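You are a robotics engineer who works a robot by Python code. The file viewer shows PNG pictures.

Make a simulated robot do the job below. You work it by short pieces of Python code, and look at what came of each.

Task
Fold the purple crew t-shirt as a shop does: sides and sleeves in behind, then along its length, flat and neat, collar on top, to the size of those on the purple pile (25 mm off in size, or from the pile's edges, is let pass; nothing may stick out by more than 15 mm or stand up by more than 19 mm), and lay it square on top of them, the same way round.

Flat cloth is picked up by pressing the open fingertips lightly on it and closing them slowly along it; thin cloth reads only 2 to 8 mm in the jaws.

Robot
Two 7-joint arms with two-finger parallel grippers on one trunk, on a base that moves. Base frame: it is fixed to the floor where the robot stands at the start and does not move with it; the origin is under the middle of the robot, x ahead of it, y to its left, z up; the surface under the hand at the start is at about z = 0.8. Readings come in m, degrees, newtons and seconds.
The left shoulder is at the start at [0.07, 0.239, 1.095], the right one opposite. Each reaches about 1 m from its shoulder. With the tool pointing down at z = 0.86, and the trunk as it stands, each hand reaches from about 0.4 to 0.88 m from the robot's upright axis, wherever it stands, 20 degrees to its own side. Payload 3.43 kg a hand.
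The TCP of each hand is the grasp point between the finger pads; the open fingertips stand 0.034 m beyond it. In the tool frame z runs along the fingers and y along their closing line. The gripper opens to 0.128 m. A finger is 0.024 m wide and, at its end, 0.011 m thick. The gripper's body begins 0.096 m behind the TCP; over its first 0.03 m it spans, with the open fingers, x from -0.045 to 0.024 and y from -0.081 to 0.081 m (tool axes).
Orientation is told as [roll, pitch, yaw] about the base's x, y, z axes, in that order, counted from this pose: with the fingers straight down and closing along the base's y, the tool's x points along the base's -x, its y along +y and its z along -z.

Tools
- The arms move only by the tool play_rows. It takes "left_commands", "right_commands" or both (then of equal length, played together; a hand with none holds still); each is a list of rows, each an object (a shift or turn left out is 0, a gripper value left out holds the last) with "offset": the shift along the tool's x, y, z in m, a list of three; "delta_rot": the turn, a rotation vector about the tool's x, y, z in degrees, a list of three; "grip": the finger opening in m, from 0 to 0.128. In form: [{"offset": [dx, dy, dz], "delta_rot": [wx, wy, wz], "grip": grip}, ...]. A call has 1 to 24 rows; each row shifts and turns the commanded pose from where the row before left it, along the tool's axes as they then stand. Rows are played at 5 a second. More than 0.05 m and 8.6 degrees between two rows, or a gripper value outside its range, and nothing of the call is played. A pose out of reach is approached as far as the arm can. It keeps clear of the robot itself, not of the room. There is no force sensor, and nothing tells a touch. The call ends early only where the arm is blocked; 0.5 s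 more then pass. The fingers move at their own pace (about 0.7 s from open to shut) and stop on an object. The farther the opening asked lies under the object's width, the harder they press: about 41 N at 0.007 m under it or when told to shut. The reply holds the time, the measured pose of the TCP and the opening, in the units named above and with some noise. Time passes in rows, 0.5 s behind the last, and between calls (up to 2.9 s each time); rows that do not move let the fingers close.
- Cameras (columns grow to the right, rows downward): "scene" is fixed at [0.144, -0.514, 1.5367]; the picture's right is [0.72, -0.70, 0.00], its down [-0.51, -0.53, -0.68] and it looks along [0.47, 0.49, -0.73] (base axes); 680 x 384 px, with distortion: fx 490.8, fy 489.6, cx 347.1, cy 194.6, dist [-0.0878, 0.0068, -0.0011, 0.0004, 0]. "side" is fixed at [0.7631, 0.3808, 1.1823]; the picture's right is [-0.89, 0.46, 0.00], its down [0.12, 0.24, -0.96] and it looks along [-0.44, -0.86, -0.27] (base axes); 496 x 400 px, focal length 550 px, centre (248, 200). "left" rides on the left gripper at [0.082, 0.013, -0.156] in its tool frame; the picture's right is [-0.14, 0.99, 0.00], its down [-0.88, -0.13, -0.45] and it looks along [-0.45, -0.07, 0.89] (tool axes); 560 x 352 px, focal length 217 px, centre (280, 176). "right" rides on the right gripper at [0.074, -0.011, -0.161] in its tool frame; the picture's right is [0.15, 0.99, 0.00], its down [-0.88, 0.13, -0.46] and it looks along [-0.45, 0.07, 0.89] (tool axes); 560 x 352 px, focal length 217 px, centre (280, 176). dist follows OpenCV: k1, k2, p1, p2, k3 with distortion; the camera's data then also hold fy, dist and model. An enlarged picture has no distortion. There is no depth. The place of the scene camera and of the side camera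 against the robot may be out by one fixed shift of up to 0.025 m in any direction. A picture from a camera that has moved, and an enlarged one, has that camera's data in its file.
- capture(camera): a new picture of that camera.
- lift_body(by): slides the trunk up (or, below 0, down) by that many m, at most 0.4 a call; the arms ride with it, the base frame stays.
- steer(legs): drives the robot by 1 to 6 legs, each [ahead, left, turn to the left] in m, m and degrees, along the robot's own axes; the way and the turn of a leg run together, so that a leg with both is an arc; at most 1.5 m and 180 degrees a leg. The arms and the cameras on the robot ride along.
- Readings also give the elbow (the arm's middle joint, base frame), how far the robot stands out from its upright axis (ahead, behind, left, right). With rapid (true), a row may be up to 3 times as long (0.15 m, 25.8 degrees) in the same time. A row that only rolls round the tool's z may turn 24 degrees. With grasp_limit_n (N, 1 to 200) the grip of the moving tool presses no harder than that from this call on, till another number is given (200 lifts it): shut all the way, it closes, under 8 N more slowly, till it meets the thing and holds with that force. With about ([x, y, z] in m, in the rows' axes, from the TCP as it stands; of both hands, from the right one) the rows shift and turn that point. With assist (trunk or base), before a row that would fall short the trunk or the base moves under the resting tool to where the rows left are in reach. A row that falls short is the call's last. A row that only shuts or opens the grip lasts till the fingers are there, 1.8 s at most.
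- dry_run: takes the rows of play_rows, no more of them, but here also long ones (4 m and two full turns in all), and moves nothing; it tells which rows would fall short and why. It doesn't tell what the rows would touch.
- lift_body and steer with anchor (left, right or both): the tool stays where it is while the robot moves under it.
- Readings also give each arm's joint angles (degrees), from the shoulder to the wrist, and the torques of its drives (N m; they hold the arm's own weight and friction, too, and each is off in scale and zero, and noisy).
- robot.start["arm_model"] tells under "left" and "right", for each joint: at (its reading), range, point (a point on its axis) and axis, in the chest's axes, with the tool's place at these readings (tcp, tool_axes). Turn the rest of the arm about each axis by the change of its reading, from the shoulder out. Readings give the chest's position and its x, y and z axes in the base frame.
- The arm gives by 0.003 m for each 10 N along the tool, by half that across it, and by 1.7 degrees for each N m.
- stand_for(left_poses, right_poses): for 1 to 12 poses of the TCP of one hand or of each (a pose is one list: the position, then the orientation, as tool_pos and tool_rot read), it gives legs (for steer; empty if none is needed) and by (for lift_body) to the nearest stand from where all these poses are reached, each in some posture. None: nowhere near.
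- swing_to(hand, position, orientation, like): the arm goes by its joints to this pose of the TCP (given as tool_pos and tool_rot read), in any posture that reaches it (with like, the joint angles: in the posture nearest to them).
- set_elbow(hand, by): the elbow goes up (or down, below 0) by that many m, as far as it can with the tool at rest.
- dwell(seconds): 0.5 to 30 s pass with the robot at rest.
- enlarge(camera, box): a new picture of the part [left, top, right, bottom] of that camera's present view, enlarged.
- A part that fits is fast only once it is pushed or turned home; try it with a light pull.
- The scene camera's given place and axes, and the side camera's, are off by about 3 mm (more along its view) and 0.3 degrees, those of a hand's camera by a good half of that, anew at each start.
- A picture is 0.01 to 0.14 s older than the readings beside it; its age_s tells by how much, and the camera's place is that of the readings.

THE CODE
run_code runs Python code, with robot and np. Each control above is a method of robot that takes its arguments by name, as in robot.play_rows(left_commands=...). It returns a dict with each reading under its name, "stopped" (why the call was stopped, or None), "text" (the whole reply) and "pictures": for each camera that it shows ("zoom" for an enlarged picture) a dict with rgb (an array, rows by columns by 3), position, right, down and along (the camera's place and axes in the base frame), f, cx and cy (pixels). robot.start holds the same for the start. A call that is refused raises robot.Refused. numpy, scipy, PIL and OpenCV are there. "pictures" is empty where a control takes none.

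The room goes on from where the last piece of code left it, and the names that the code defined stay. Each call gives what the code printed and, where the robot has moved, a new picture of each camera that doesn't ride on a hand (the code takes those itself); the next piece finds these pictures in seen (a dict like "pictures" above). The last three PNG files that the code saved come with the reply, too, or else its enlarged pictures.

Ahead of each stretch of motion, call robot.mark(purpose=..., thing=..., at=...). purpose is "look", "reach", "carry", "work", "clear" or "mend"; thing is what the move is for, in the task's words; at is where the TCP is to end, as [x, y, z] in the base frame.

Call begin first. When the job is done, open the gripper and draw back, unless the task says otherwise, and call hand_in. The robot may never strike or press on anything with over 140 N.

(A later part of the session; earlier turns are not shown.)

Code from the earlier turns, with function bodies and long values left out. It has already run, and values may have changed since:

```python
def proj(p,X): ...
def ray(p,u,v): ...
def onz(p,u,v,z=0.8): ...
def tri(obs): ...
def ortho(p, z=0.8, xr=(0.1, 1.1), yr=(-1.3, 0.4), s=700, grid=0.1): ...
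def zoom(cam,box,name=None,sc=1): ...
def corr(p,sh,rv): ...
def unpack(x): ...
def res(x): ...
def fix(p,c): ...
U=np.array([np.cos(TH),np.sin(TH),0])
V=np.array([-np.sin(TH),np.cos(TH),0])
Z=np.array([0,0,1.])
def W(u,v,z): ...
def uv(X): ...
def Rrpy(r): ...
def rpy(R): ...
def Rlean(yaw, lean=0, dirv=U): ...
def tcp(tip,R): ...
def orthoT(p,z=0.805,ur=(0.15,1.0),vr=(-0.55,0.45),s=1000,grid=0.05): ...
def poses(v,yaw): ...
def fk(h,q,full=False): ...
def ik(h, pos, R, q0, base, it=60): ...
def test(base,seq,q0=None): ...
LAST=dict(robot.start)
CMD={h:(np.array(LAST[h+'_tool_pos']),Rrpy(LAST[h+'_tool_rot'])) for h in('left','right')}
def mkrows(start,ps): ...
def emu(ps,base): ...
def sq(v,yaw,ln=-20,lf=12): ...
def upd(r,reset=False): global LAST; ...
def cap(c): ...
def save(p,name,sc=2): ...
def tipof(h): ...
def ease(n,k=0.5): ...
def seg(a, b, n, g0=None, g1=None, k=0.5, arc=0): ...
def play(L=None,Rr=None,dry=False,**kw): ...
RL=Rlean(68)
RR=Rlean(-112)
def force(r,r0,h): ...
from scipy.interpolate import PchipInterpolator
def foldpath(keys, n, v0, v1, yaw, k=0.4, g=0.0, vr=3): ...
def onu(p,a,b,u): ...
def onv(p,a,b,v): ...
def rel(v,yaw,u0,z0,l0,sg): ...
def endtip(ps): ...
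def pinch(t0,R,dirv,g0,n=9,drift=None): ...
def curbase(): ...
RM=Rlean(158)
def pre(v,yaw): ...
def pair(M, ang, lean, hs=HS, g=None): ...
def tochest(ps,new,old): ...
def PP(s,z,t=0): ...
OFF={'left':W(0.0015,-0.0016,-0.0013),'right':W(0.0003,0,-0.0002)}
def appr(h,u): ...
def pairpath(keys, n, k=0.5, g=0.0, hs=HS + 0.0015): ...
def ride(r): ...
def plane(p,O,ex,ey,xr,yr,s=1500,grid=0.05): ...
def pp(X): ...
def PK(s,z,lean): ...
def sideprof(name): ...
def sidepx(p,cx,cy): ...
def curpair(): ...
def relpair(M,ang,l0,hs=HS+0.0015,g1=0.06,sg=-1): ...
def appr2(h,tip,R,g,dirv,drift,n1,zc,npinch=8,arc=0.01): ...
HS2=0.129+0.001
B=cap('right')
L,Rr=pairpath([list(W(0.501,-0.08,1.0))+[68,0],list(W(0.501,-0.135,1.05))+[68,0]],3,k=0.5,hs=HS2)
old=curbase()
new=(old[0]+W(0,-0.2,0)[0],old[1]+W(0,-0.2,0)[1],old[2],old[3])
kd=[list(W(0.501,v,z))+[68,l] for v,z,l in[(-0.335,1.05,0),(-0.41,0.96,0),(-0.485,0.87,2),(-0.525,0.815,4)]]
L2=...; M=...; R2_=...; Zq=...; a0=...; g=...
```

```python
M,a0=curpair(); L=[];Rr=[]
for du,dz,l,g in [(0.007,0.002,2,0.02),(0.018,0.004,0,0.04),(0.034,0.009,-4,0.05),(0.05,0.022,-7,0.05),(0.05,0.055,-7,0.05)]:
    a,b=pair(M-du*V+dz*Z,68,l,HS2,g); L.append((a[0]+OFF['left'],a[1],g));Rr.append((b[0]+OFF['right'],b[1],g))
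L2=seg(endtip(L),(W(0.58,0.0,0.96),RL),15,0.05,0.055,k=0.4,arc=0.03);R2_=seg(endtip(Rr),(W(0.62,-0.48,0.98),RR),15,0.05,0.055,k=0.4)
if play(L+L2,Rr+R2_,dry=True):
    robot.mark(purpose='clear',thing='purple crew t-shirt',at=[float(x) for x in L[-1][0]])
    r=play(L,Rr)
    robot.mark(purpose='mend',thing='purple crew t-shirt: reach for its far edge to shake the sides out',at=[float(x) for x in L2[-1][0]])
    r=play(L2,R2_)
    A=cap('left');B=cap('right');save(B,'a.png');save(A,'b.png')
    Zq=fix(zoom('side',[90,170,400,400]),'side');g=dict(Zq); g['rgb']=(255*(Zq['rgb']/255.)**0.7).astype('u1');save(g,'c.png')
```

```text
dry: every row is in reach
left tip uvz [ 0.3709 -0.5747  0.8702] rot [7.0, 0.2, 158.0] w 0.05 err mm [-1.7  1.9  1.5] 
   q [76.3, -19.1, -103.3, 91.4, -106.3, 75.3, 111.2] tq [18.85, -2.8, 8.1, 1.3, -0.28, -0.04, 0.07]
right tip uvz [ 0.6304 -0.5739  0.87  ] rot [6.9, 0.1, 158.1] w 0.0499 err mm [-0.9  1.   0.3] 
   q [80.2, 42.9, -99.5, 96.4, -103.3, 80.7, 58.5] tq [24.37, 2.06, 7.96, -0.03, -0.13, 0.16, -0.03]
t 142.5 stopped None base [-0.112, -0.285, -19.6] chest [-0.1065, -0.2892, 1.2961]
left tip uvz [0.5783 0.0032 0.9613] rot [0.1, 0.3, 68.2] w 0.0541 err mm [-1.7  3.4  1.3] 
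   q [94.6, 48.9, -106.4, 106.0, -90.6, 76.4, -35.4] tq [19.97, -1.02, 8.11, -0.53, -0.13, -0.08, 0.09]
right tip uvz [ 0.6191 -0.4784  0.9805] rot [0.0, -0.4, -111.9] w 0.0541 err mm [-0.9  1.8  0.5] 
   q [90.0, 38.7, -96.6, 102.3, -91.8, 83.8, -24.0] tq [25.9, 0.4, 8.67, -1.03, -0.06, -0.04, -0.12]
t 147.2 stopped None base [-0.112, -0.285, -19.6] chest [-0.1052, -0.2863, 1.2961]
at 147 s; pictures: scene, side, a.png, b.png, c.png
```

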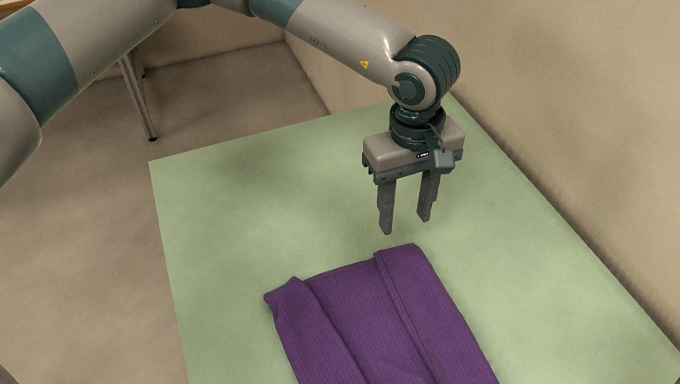

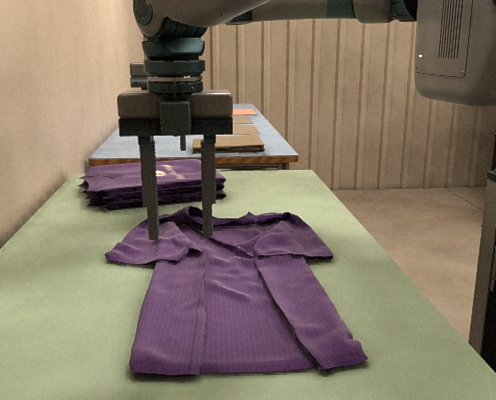

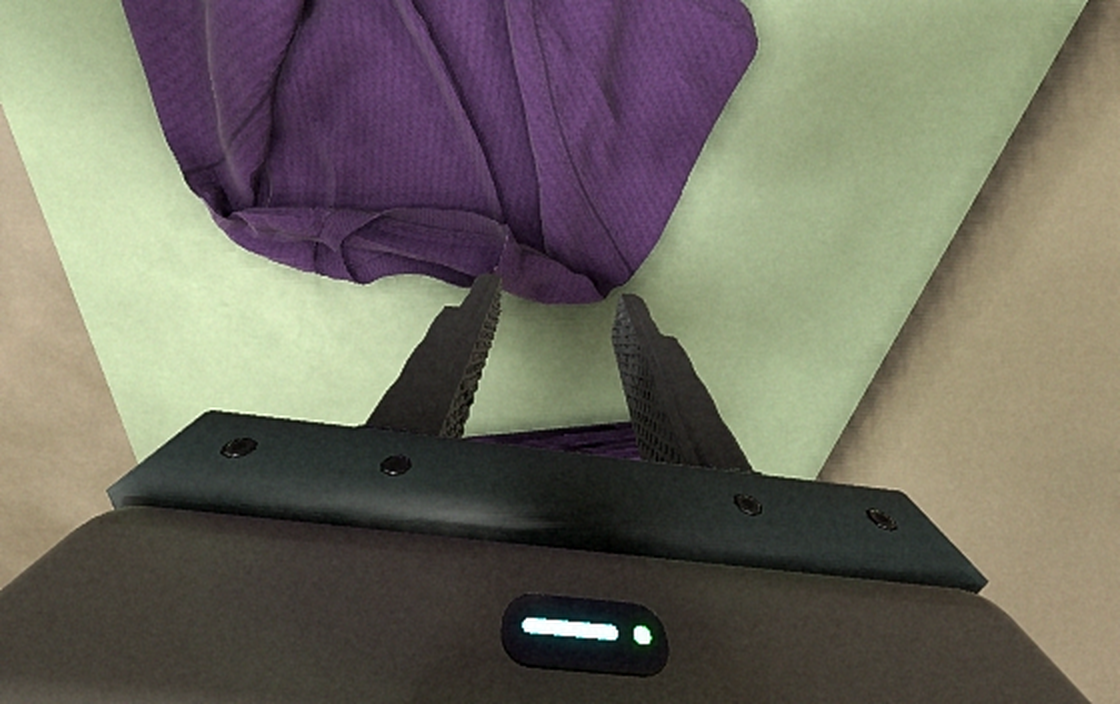

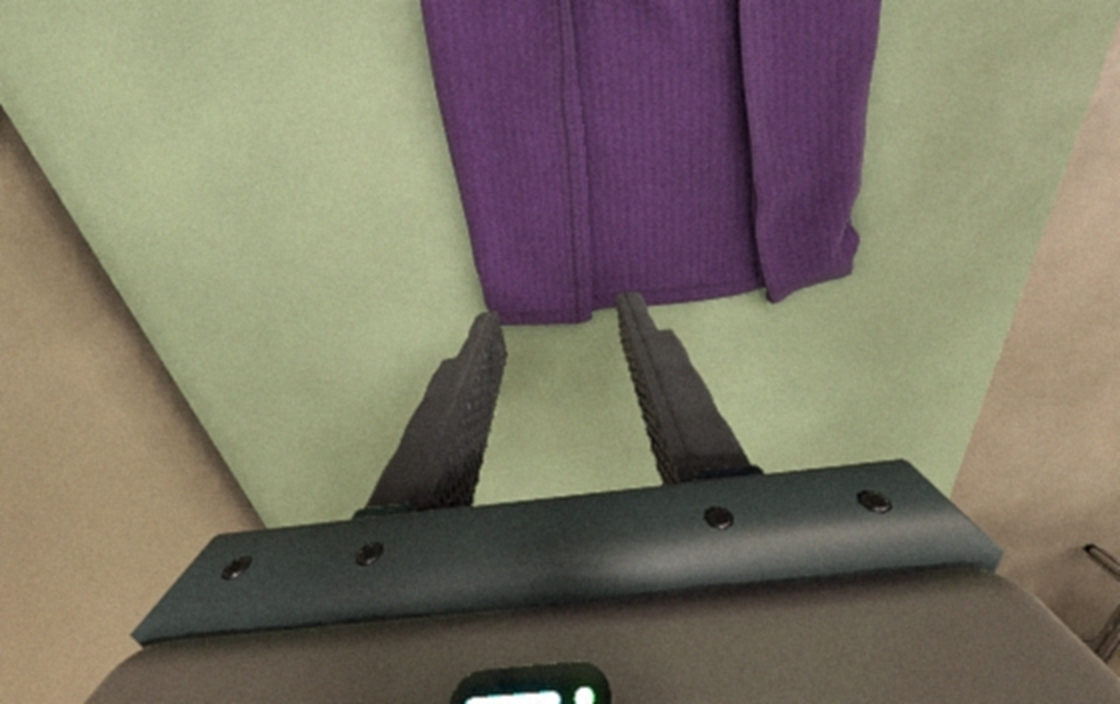

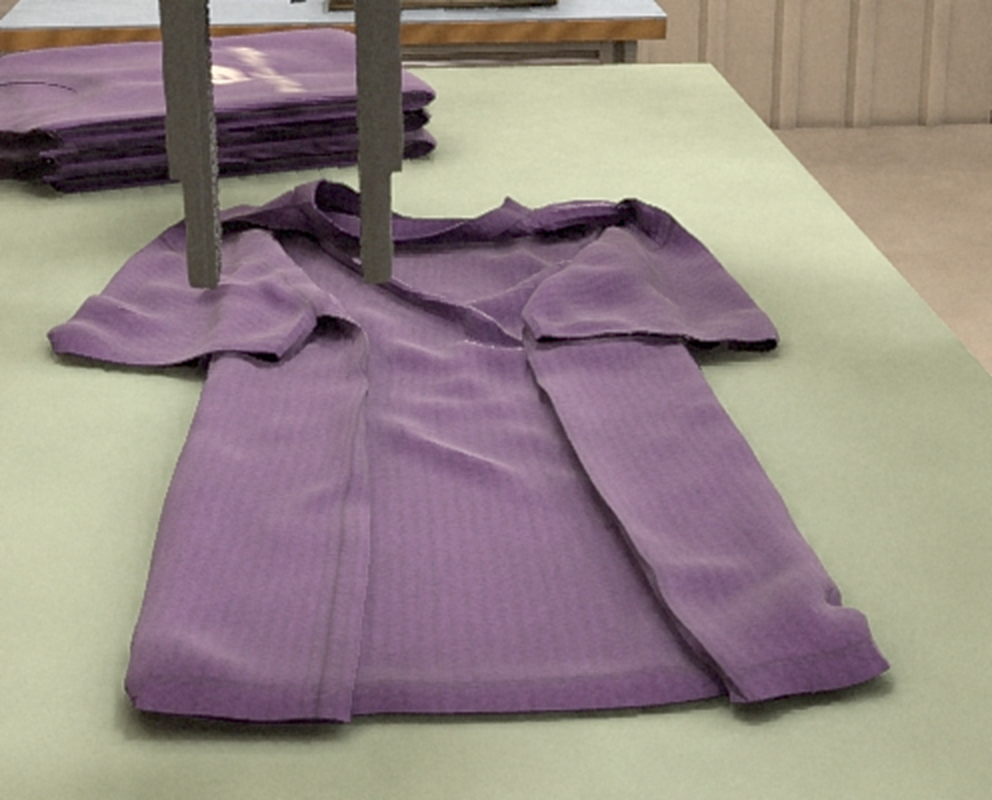

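```python
def bright(p,gm=0.65): g=dict(p); g['rgb']=(255*(p['rgb']/255.)**gm).astype('u1'); return g
ZB=zoom('right',[50,0,390,170]);orthoT(bright(ZB),z=0.81,ur=(0.25,0.78),vr=(-0.62,-0.22),s=2000,grid=0.05).save('a.png')
Zs=fix(zoom('scene',[245,230,510,384]),'scene');orthoT(bright(Zs),z=0.81,ur=(0.25,0.78),vr=(-0.28,0.12),s=2000,grid=0.05).save('b.png')
Zq2=fix(zoom('side',[95,185,260,290]),'side');save(bright(Zq2),'c.png',2.2)
```

```text
at 147 s; pictures: a.png, b.png, c.png
```

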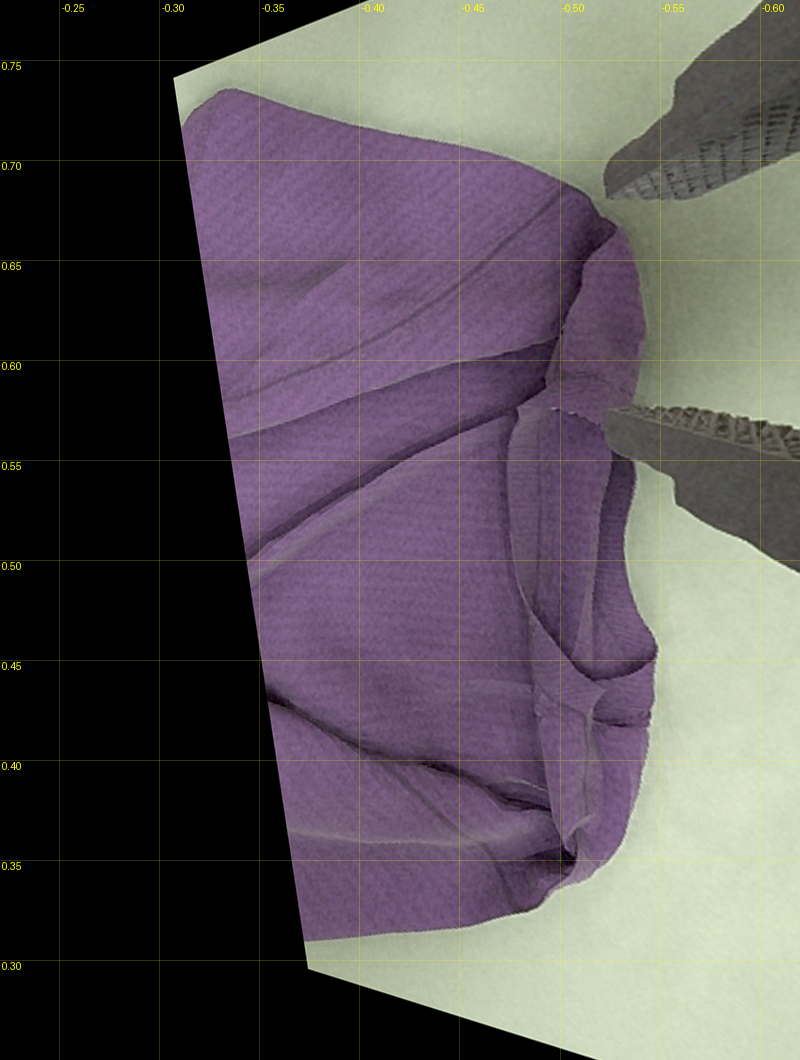

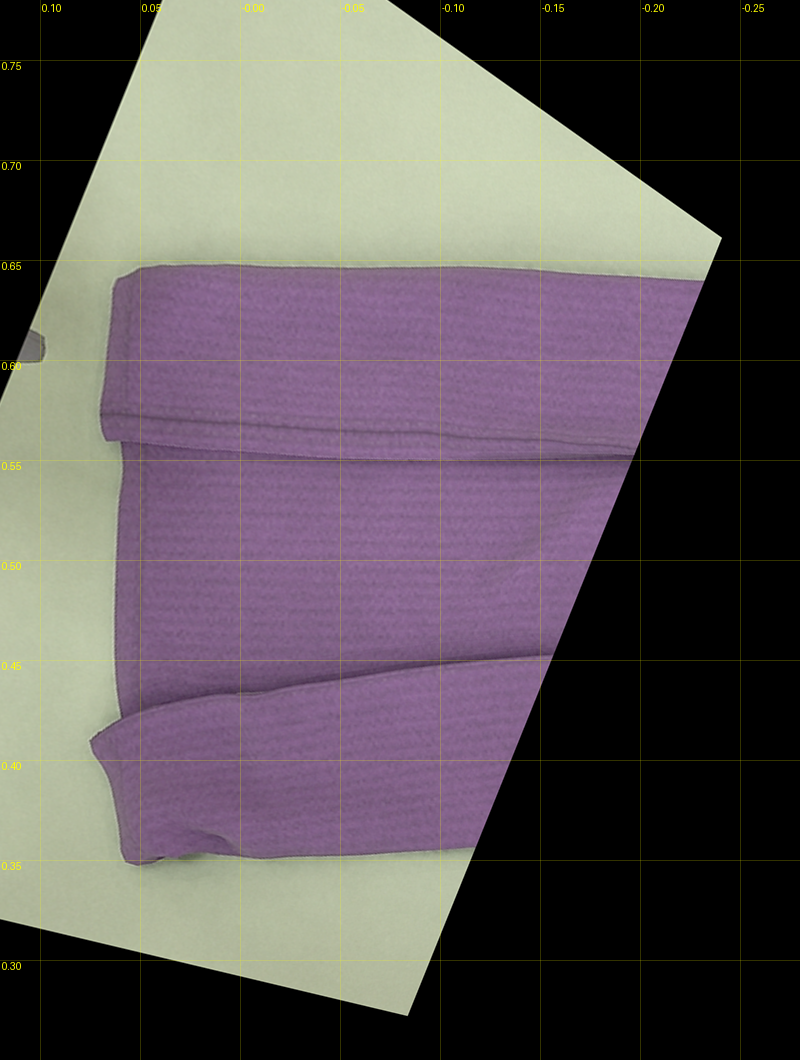

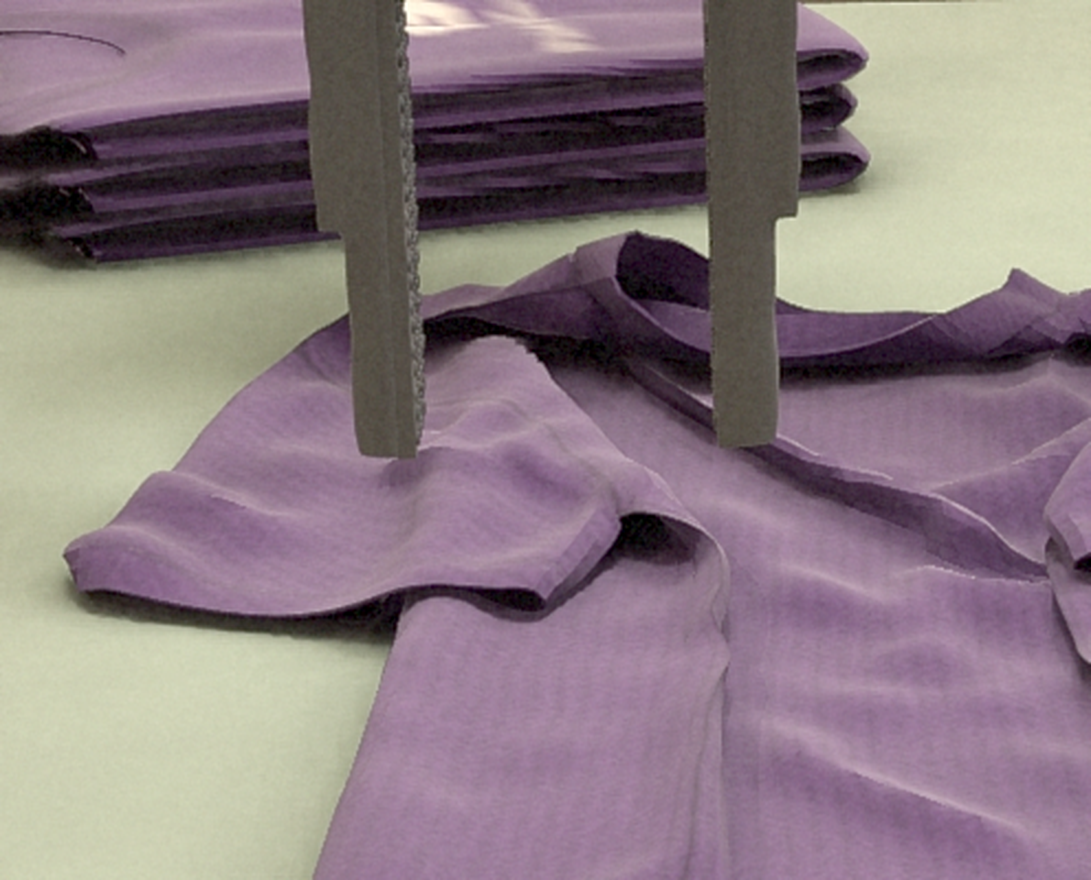

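```python
o=OFF['right']
p0=W(0.505,-0.455,0.835)+o;p1=W(0.505,-0.462,0.8085)+o;p2=W(0.505,-0.585,0.8075)+o;p3=W(0.55,-0.57,0.90)+o
Rr=seg((tipof('right'),RR),(p0,RR),6,0.055,0.115,k=0.3)+seg((p0,RR),(p1,RR),2,0.115,0.115,k=0)+seg((p1,RR),(p2,RR),7,0.115,0.115,k=0.2)+seg((p2,RR),(p3,RR),3,0.115,0.09,k=0,arc=0.01)+seg((p3,RR),(W(0.60,-0.50,0.95)+o,RR),3,0.09,0.06,k=0.3)
if play(None,Rr,dry=True):
    robot.mark(purpose='mend',thing='purple crew t-shirt: stroke the folded-back collar flat',at=[float(x) for x in tcp(p2,RR)])
    r=play(None,Rr)
    B=cap('right');orthoT(bright(B),z=0.81,ur=(0.25,0.78),vr=(-0.68,-0.28),s=2000,grid=0.05).save('a.png')
    Zq=fix(zoom('side',[90,170,400,400]),'side');save(bright(Zq),'c.png')
```

```text
dry: every row is in reach
left tip uvz [0.5786 0.0025 0.9612] rot [0.1, 0.3, 68.2] w 0.0541 err mm [-1.4  2.7  1.2] 
   q [95.1, 48.6, -107.3, 105.9, -90.4, 75.8, -35.4] tq [21.7, 0.12, 8.46, -0.23, -0.08, -0.05, 0.03]
right tip uvz [ 0.5997 -0.4984  0.9502] rot [0.0, -0.2, -112.0] w 0.06 err mm [-0.6  1.7  0.4] 
   q [88.7, 41.9, -99.9, 106.0, -94.2, 80.0, -23.0] tq [24.13, 0.53, 8.47, -0.74, -0.16, -0.06, 0.02]
t 152.0 stopped None base [-0.112, -0.285, -19.6] chest [-0.1054, -0.2864, 1.2969]
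at 152 s; pictures: scene, side, a.png, c.png
```

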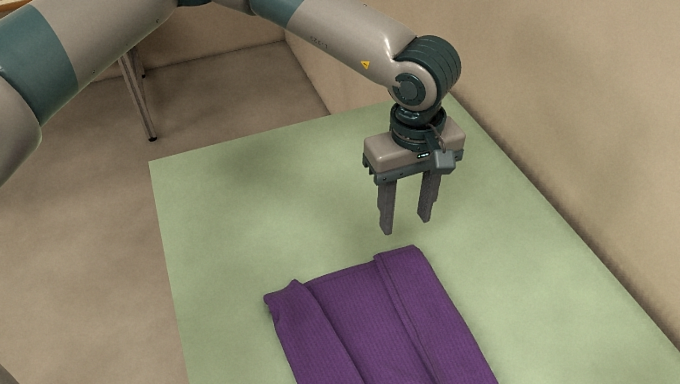

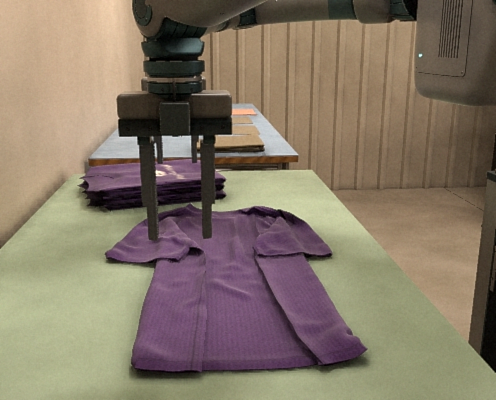

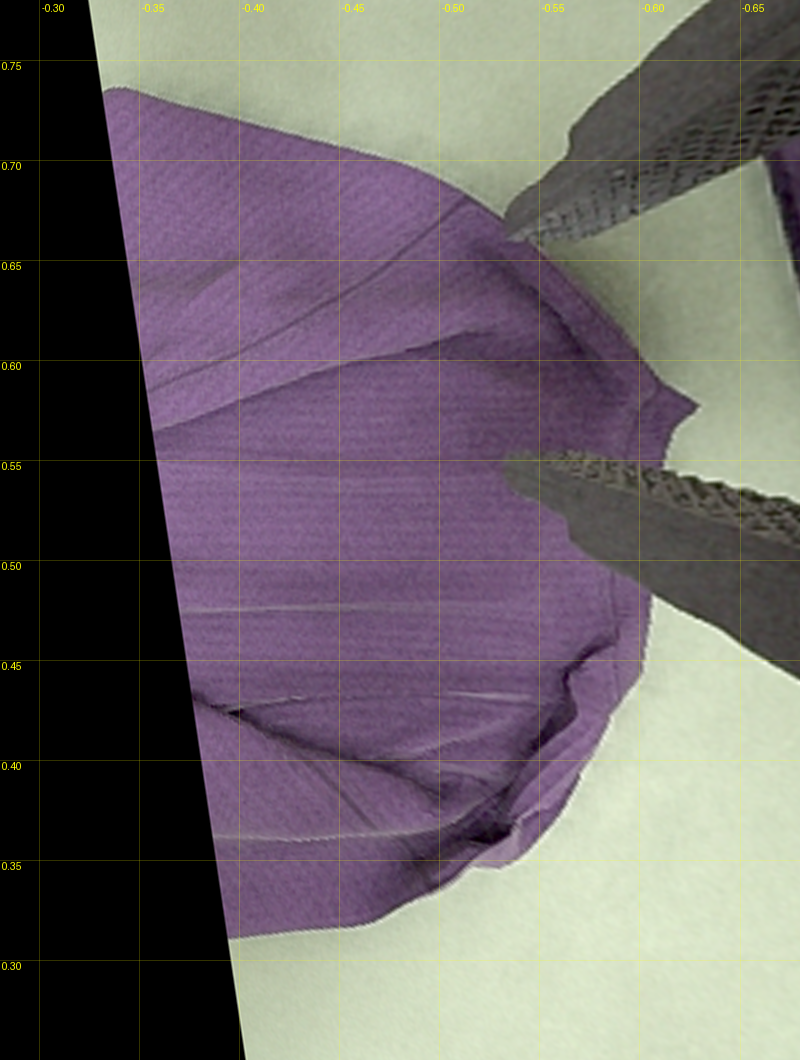

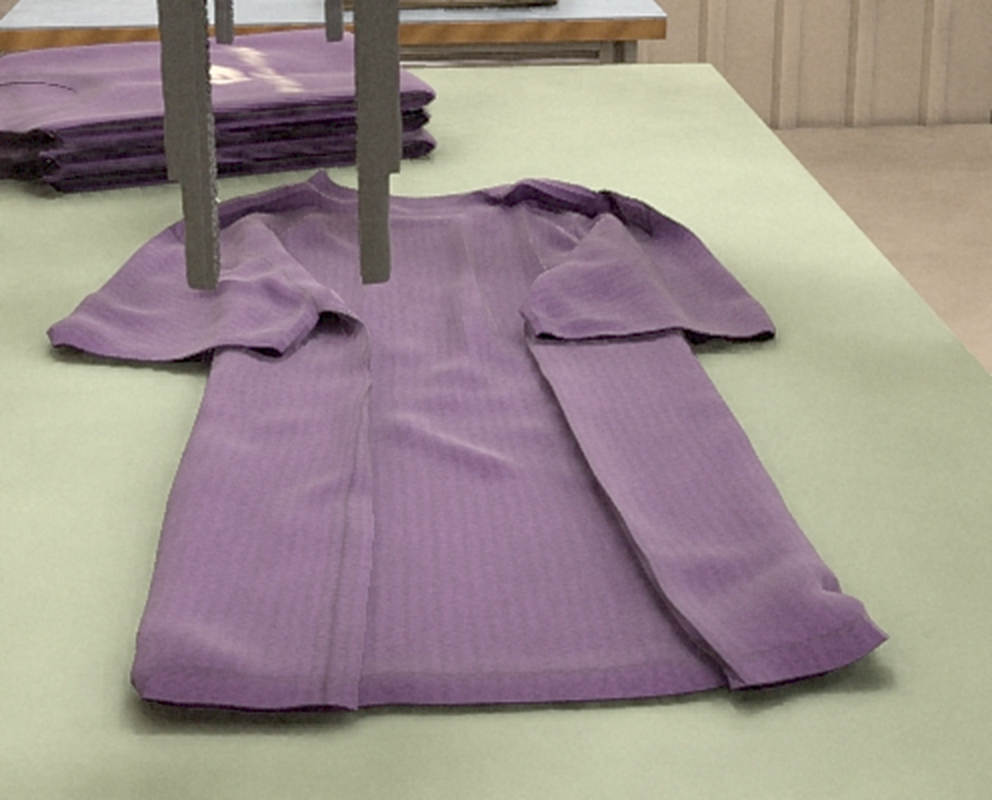

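```python
L=appr2('left',W(0.606,-0.035,0),RL,0.058,U,0.0,8,0.8025,9,arc=0);Rr=appr2('right',W(0.598,-0.545,0),RR,0.055,U,0.0,8,0.8005,9,arc=0)
if play(L,Rr,dry=True):
    robot.mark(purpose='mend',thing='purple crew t-shirt: pinch its far side to spread it out again',at=[float(x) for x in L[-1][0]])
    r=play(L,Rr)
    A=cap('left');B=cap('right');save(B,'a.png');save(A,'b.png')
```

```text
dry: every row is in reach
left tip uvz [ 0.6064 -0.0348  0.8048] rot [0.1, 0.4, 68.0] w 0.0078 err mm [-1.   2.1  3.6] 
   q [80.5, 38.4, -110.2, 91.8, -99.0, 64.0, -35.6] tq [20.42, 2.23, 6.08, -0.37, -0.34, -0.18, -0.04]
right tip uvz [ 0.5981 -0.5444  0.8032] rot [0.2, 0.0, -111.9] w 0.0036 err mm [-0.3  0.6  2.9] 
   q [77.1, 43.2, -106.0, 98.0, -104.1, 66.9, -28.7] tq [21.51, 3.2, 6.04, -0.09, -0.23, 0.15, -0.05]
t 163.6 stopped None base [-0.112, -0.285, -19.6] chest [-0.1065, -0.2863, 1.2967]
at 164 s; pictures: scene, side, a.png, b.png
```

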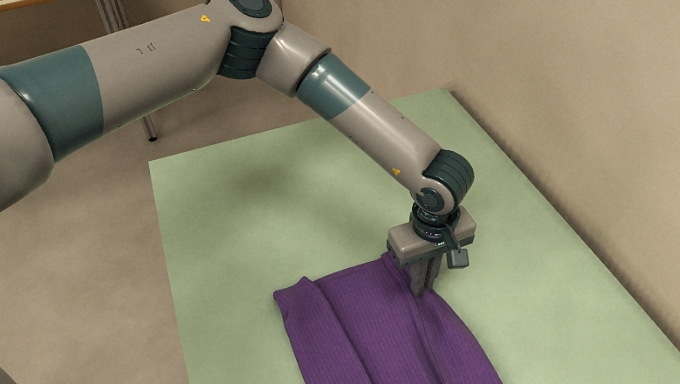

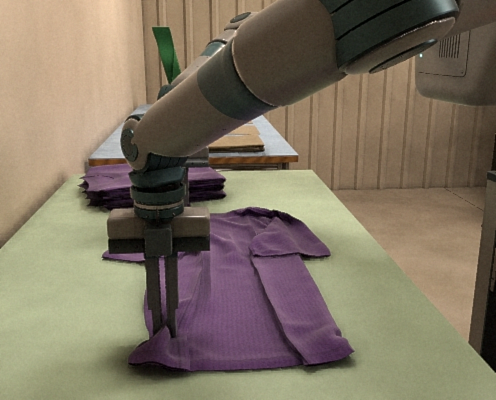

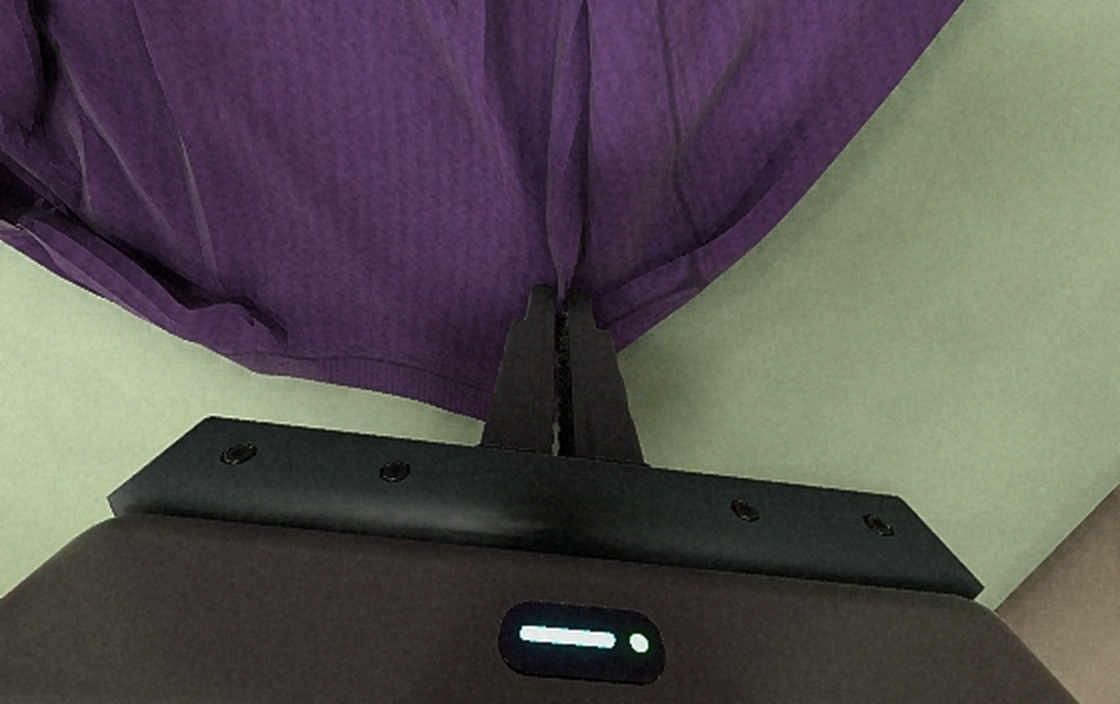

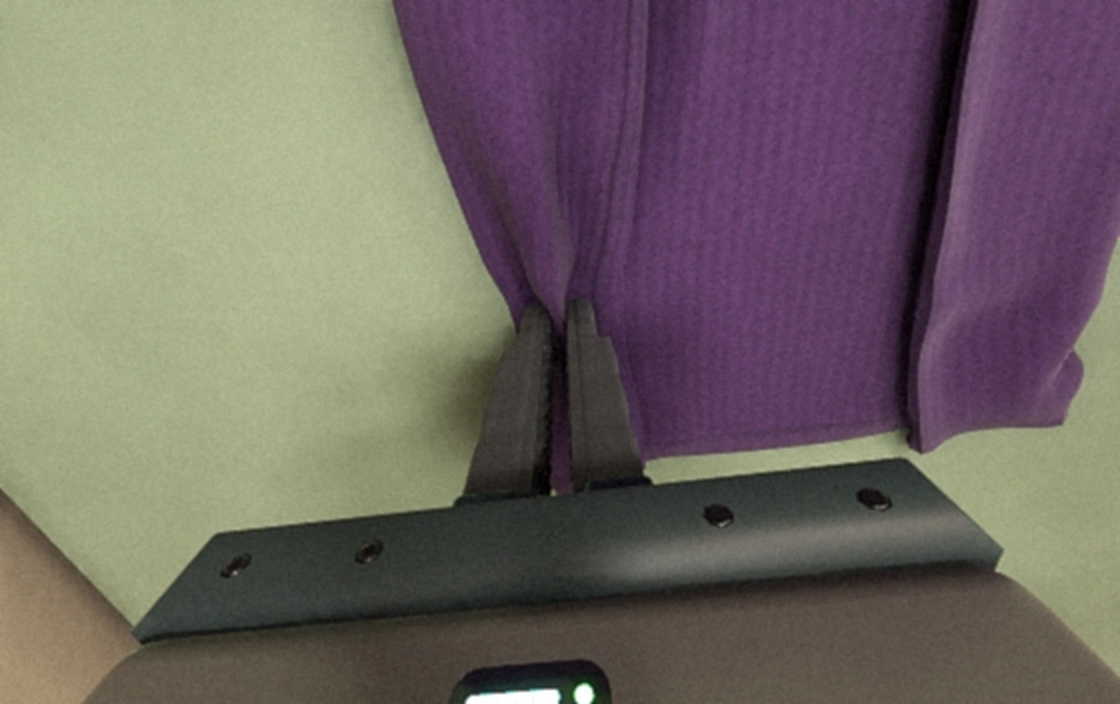

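```python
def linepath(keys,n,vl,vr,k=0.5,g=0.0,dul=0,dzl=0):
    K=np.array(keys,float); s=np.r_[0,np.cumsum(np.hypot(np.diff(K[:,0]),np.diff(K[:,1]))+1e-4)]; s/=s[-1]
    f=PchipInterpolator(s,K); L=[];Rr=[]
    vl0=uv(tipof('left')-OFF['left'])[1];vr0=uv(tipof('right')-OFF['right'])[1]
    for i,t in enumerate(ease(n,k)):
        u,z,l=f(min(t,1)); w=min(1,(i+1)/4)
        R=Rlean(68,l);L.append((tcp(W(u+dul,vl0+(vl-vl0)*w,z+dzl),R)+OFF['left'],R,g))
        R=Rlean(-112,l);Rr.append((tcp(W(u,vr0+(vr-vr0)*w,z),R)+OFF['right'],R,g))
    return L,Rr
L,Rr=linepath([(0.602,0.8015,0),(0.59,0.87,0),(0.59,1.0,-4),(0.64,1.12,-9),(0.68,1.19,-13)],15,-0.031,-0.549)
if play(L,Rr,dry=True):
    robot.mark(purpose='mend',thing='purple crew t-shirt: hang it by its far side to spread it out',at=[float(x) for x in L[-1][0]+0.1*Z+0.22*V])
    r=play(L,Rr)
    r=robot.lift_body(by=0.105); ride(r)
    bx,by,bh=LAST['robot x, y, heading']; th=np.radians(bh); d=W(0.0,0.23,0)
    r=robot.steer(legs=[[float(d[0]*np.cos(th)+d[1]*np.sin(th)),float(-d[0]*np.sin(th)+d[1]*np.cos(th)),0]]); ride(r)
    S=cap('scene');plane(bright(S),W(0.68,0,0),-V,Z,(-0.4,0.5),(0.75,1.35),s=1200).save('a.png')
    A=cap('left');B=cap('right');save(B,'b.png')
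```

```text
dry: every row is in reach
left tip uvz [ 0.6797 -0.0302  1.1901] rot [-13.0, 0.1, 67.8] w 0.0076 err mm [-1.8  2.5  1.4] 
   q [111.1, 41.2, -97.7, 94.3, -83.8, 86.6, -39.9] tq [22.52, -2.52, 8.32, -3.3, -0.52, -0.18, -0.01]
right tip uvz [ 0.6796 -0.5474  1.1905] rot [12.9, -0.2, -111.9] w 0.0036 err mm [-0.6  1.7  0.7] 
   q [108.2, 44.9, -92.2, 98.7, -86.7, 91.4, -34.0] tq [24.08, -3.54, 8.51, -3.31, -0.55, -0.06, -0.01]
t 167.2 stopped None base [-0.1121, -0.285, -19.6] chest [-0.1052, -0.2867, 1.2973]
left tip uvz [ 0.6805 -0.0299  1.2941] rot [-12.9, 0.1, 67.9] w 0.0076 err mm [-1.5  1.6  1.3] 
   q [111.1, 41.3, -97.9, 94.4, -83.9, 86.4, -39.9] tq [24.02, -1.4, 9.0, -2.58, -0.41, 0.04, 0.12]
right tip uvz [ 0.6811 -0.5472  1.2945] rot [12.9, -0.2, -111.9] w 0.0036 err mm [-0.3 -0.   0.2] 
   q [108.1, 44.9, -92.2, 98.7, -86.8, 91.3, -34.0] tq [24.97, -2.54, 8.8, -2.85, -0.38, 0.08, -0.03]
t 169.5 stopped None base [-0.112, -0.285, -19.6] chest [-0.1042, -0.2872, 1.4027]
left tip uvz [0.6832 0.1997 1.2943] rot [-13.0, 0.2, 67.4] w 0.0076 err mm [-1.5  1.6  1.3] 
   q [111.2, 41.3, -97.9, 94.4, -83.9, 86.4, -39.9] tq [23.43, -2.49, 8.79, -2.92, -0.35, -0.22, 0.05]
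right tip uvz [ 0.679  -0.3177  1.2953] rot [12.9, -0.4, -112.4] w 0.0036 err mm [-0.3 -0.   0.2] 
   q [108.2, 44.9, -92.2, 98.9, -86.7, 91.4, -33.9] tq [24.89, -2.77, 8.77, -3.17, -0.54, 0.15, 0.01]
t 172.1 stopped None base [-0.0241, -0.0665, -20.0] chest [-0.0156, -0.0697, 1.4027]
at 174 s; pictures: scene, side, a.png, b.png
```

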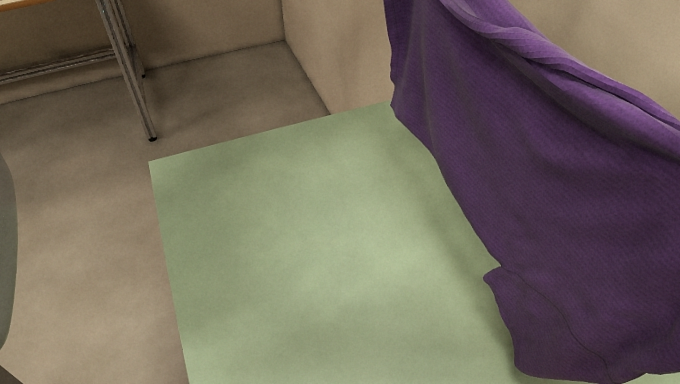

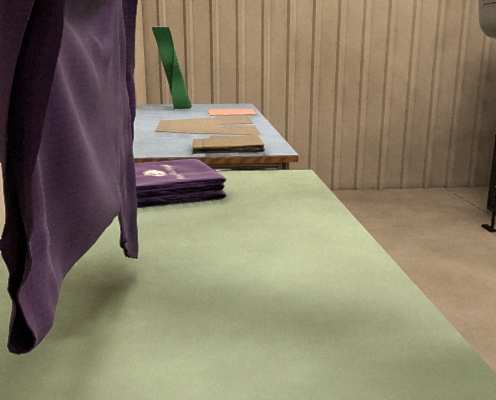

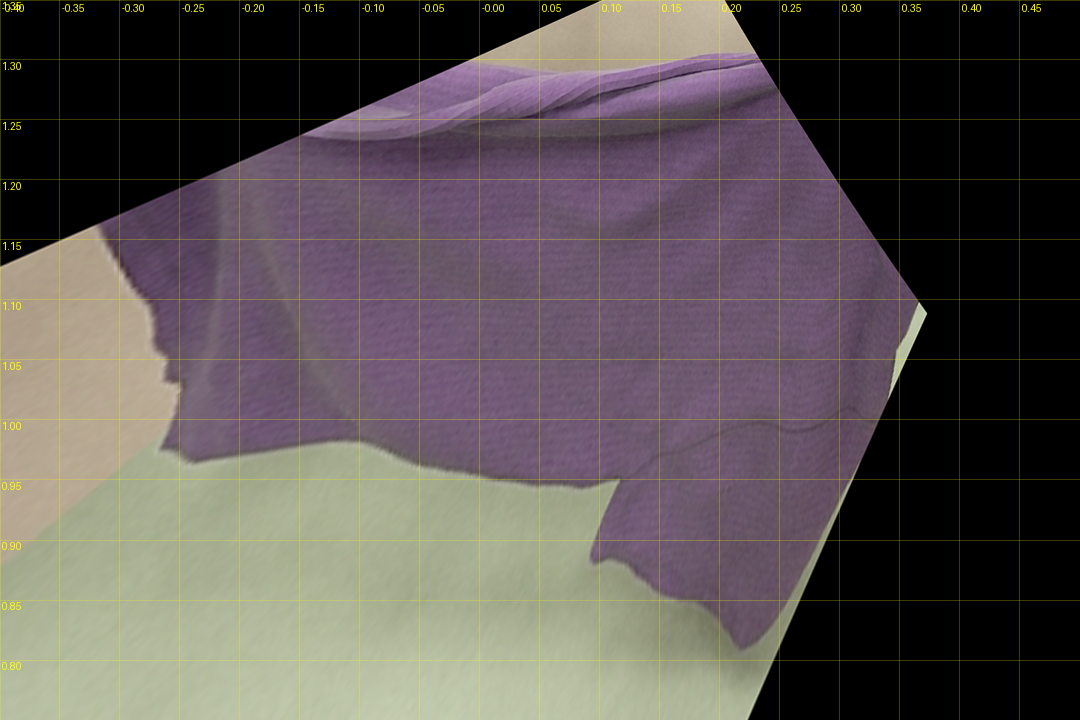

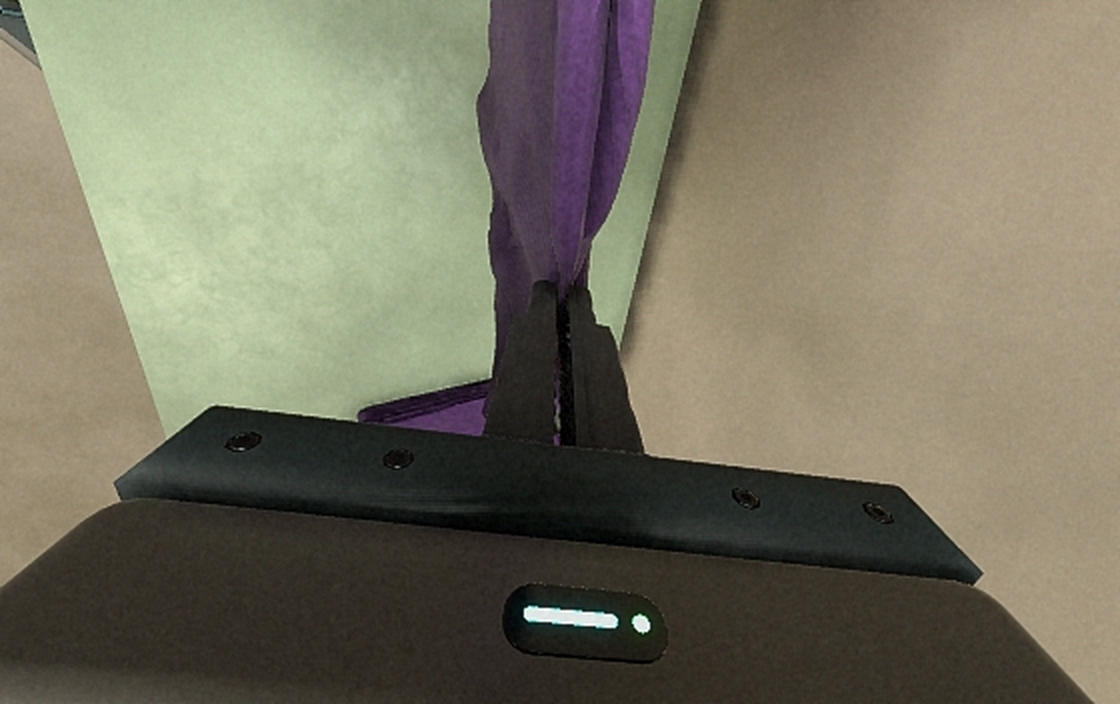

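```python
save(bright(cap('side'),0.6),'a.png'); save(bright(A,0.7),'b.png')
Zs=fix(zoom('scene',[360,0,560,200]),'scene');save(bright(Zs,0.7),'c.png')
```

```text
at 174 s; pictures: a.png, b.png, c.png
```

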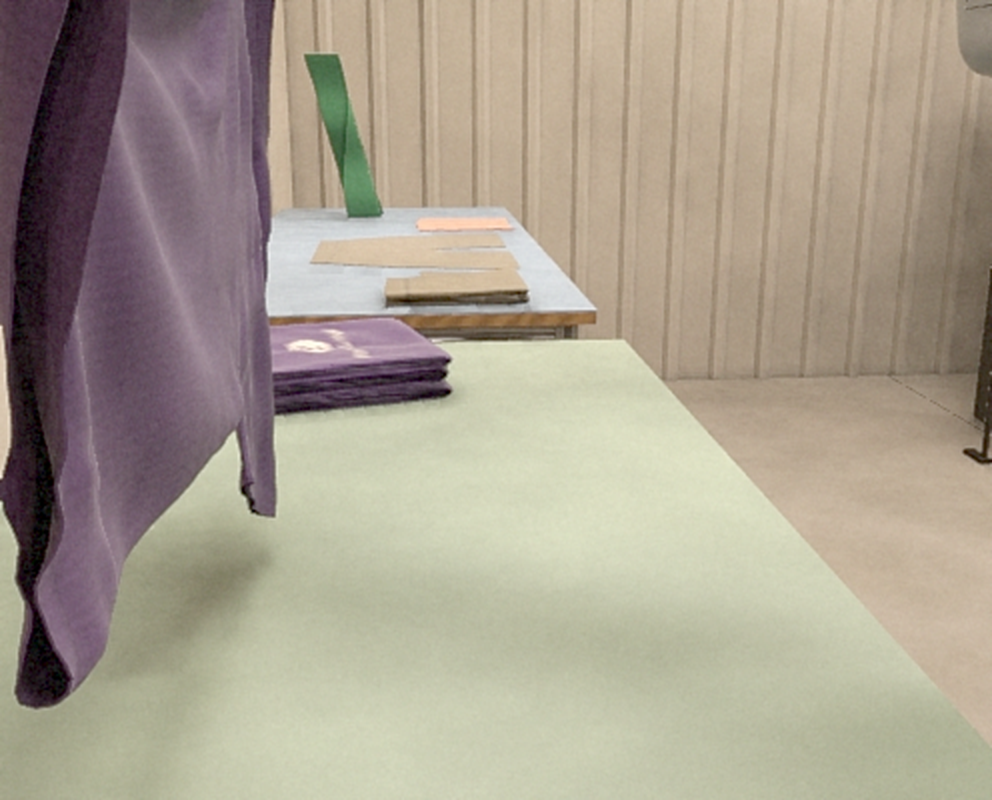

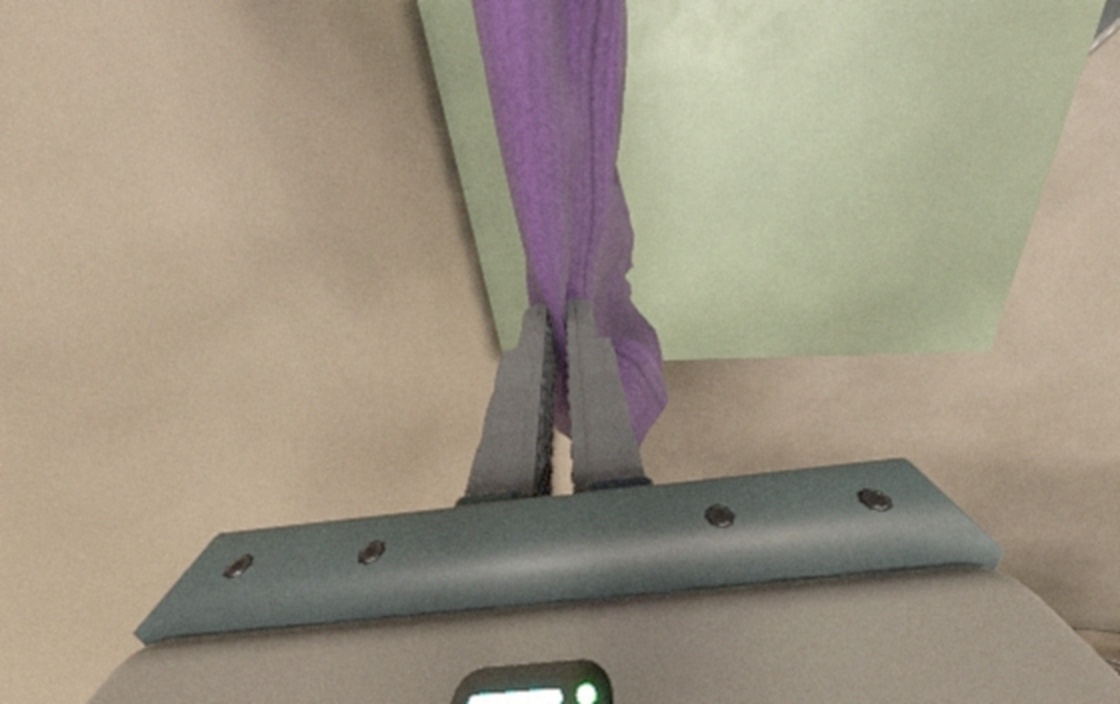

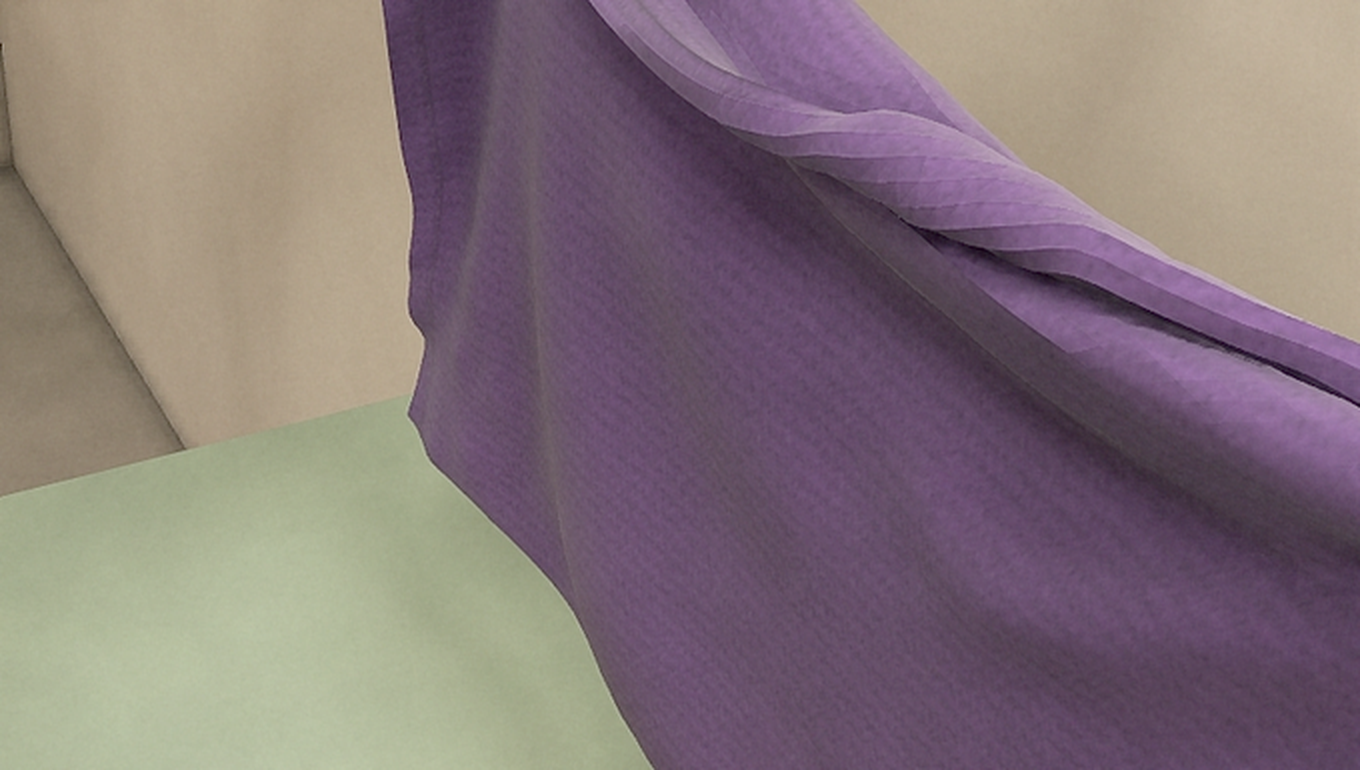

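```python
VLb,VRb=0.199,-0.319
L,Rr=linepath([(0.681,1.295,-13),(0.78,1.30,-22),(0.855,1.295,-29)],8,VLb,VRb,k=1.0)
L2,R2_=linepath([(0.855,1.295,-29),(0.795,1.25,-26),(0.695,1.178,-21),(0.595,1.10,-16),(0.47,0.975,-11),(0.375,0.875,-8),(0.315,0.816,-6)],22,VLb,VRb,k=0.45)
ex=linepath([(0.315,0.816,-6),(0.28,0.87,0)],2,VLb,VRb)
if play(L[1::2]+L2[1::2]+ex[0],Rr[1::2]+R2_[1::2]+ex[1],dry=True):
    robot.mark(purpose='mend',thing='purple crew t-shirt: lay it out flat',at=[float(x) for x in L2[-1][0]])
    r=play(L,Rr); r=play(L2,R2_)
    S=cap('scene');orthoT(bright(S,0.75),z=0.806,ur=(0.2,0.9),vr=(-0.4,0.4),s=1300).save('a.png')
    save(bright(cap('side'),0.75),'b.png')
```

```text
dry: every row is in reach
left tip uvz [0.8545 0.1983 1.2958] rot [-28.9, -0.2, 67.8] w 0.0075 err mm [-2.   0.9  2.2] 
   q [105.7, 31.2, -97.9, 70.9, -95.6, 71.6, -50.7] tq [28.24, 0.38, 8.83, -3.05, -0.6, -0.34, 0.09]
right tip uvz [ 0.8547 -0.319   1.295 ] rot [28.8, 0.1, -111.9] w 0.0036 err mm [-0.5 -0.1  0.3] 
   q [103.3, 35.5, -92.7, 75.5, -100.3, 75.9, -46.7] tq [30.07, -1.41, 8.21, -3.01, -0.55, -0.32, -0.08]
t 176.5 stopped None base [-0.0242, -0.0667, -20.0] chest [-0.0156, -0.0719, 1.4027]
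left tip uvz [0.3148 0.1989 0.8161] rot [-6.3, 0.0, 68.0] w 0.0074 err mm [-1.9  1.5  1.4] 
   q [59.7, 52.1, -122.4, 131.3, -152.8, 67.5, 8.4] tq [11.14, 5.86, 4.07, 5.09, -0.12, -0.04, 0.12]
right tip uvz [ 0.3154 -0.3184  0.8153] rot [6.2, 0.2, -112.1] w 0.0036 err mm [-0.   0.5 -0.5] 
   q [53.9, 52.8, -117.4, 132.8, -154.5, 71.2, 11.0] tq [13.1, 7.46, 3.59, 4.71, 0.01, 0.03, -0.09]
t 182.5 stopped None base [-0.0242, -0.0666, -20.0] chest [-0.019, -0.0707, 1.4022]
at 183 s; pictures: scene, side, a.png, b.png
```

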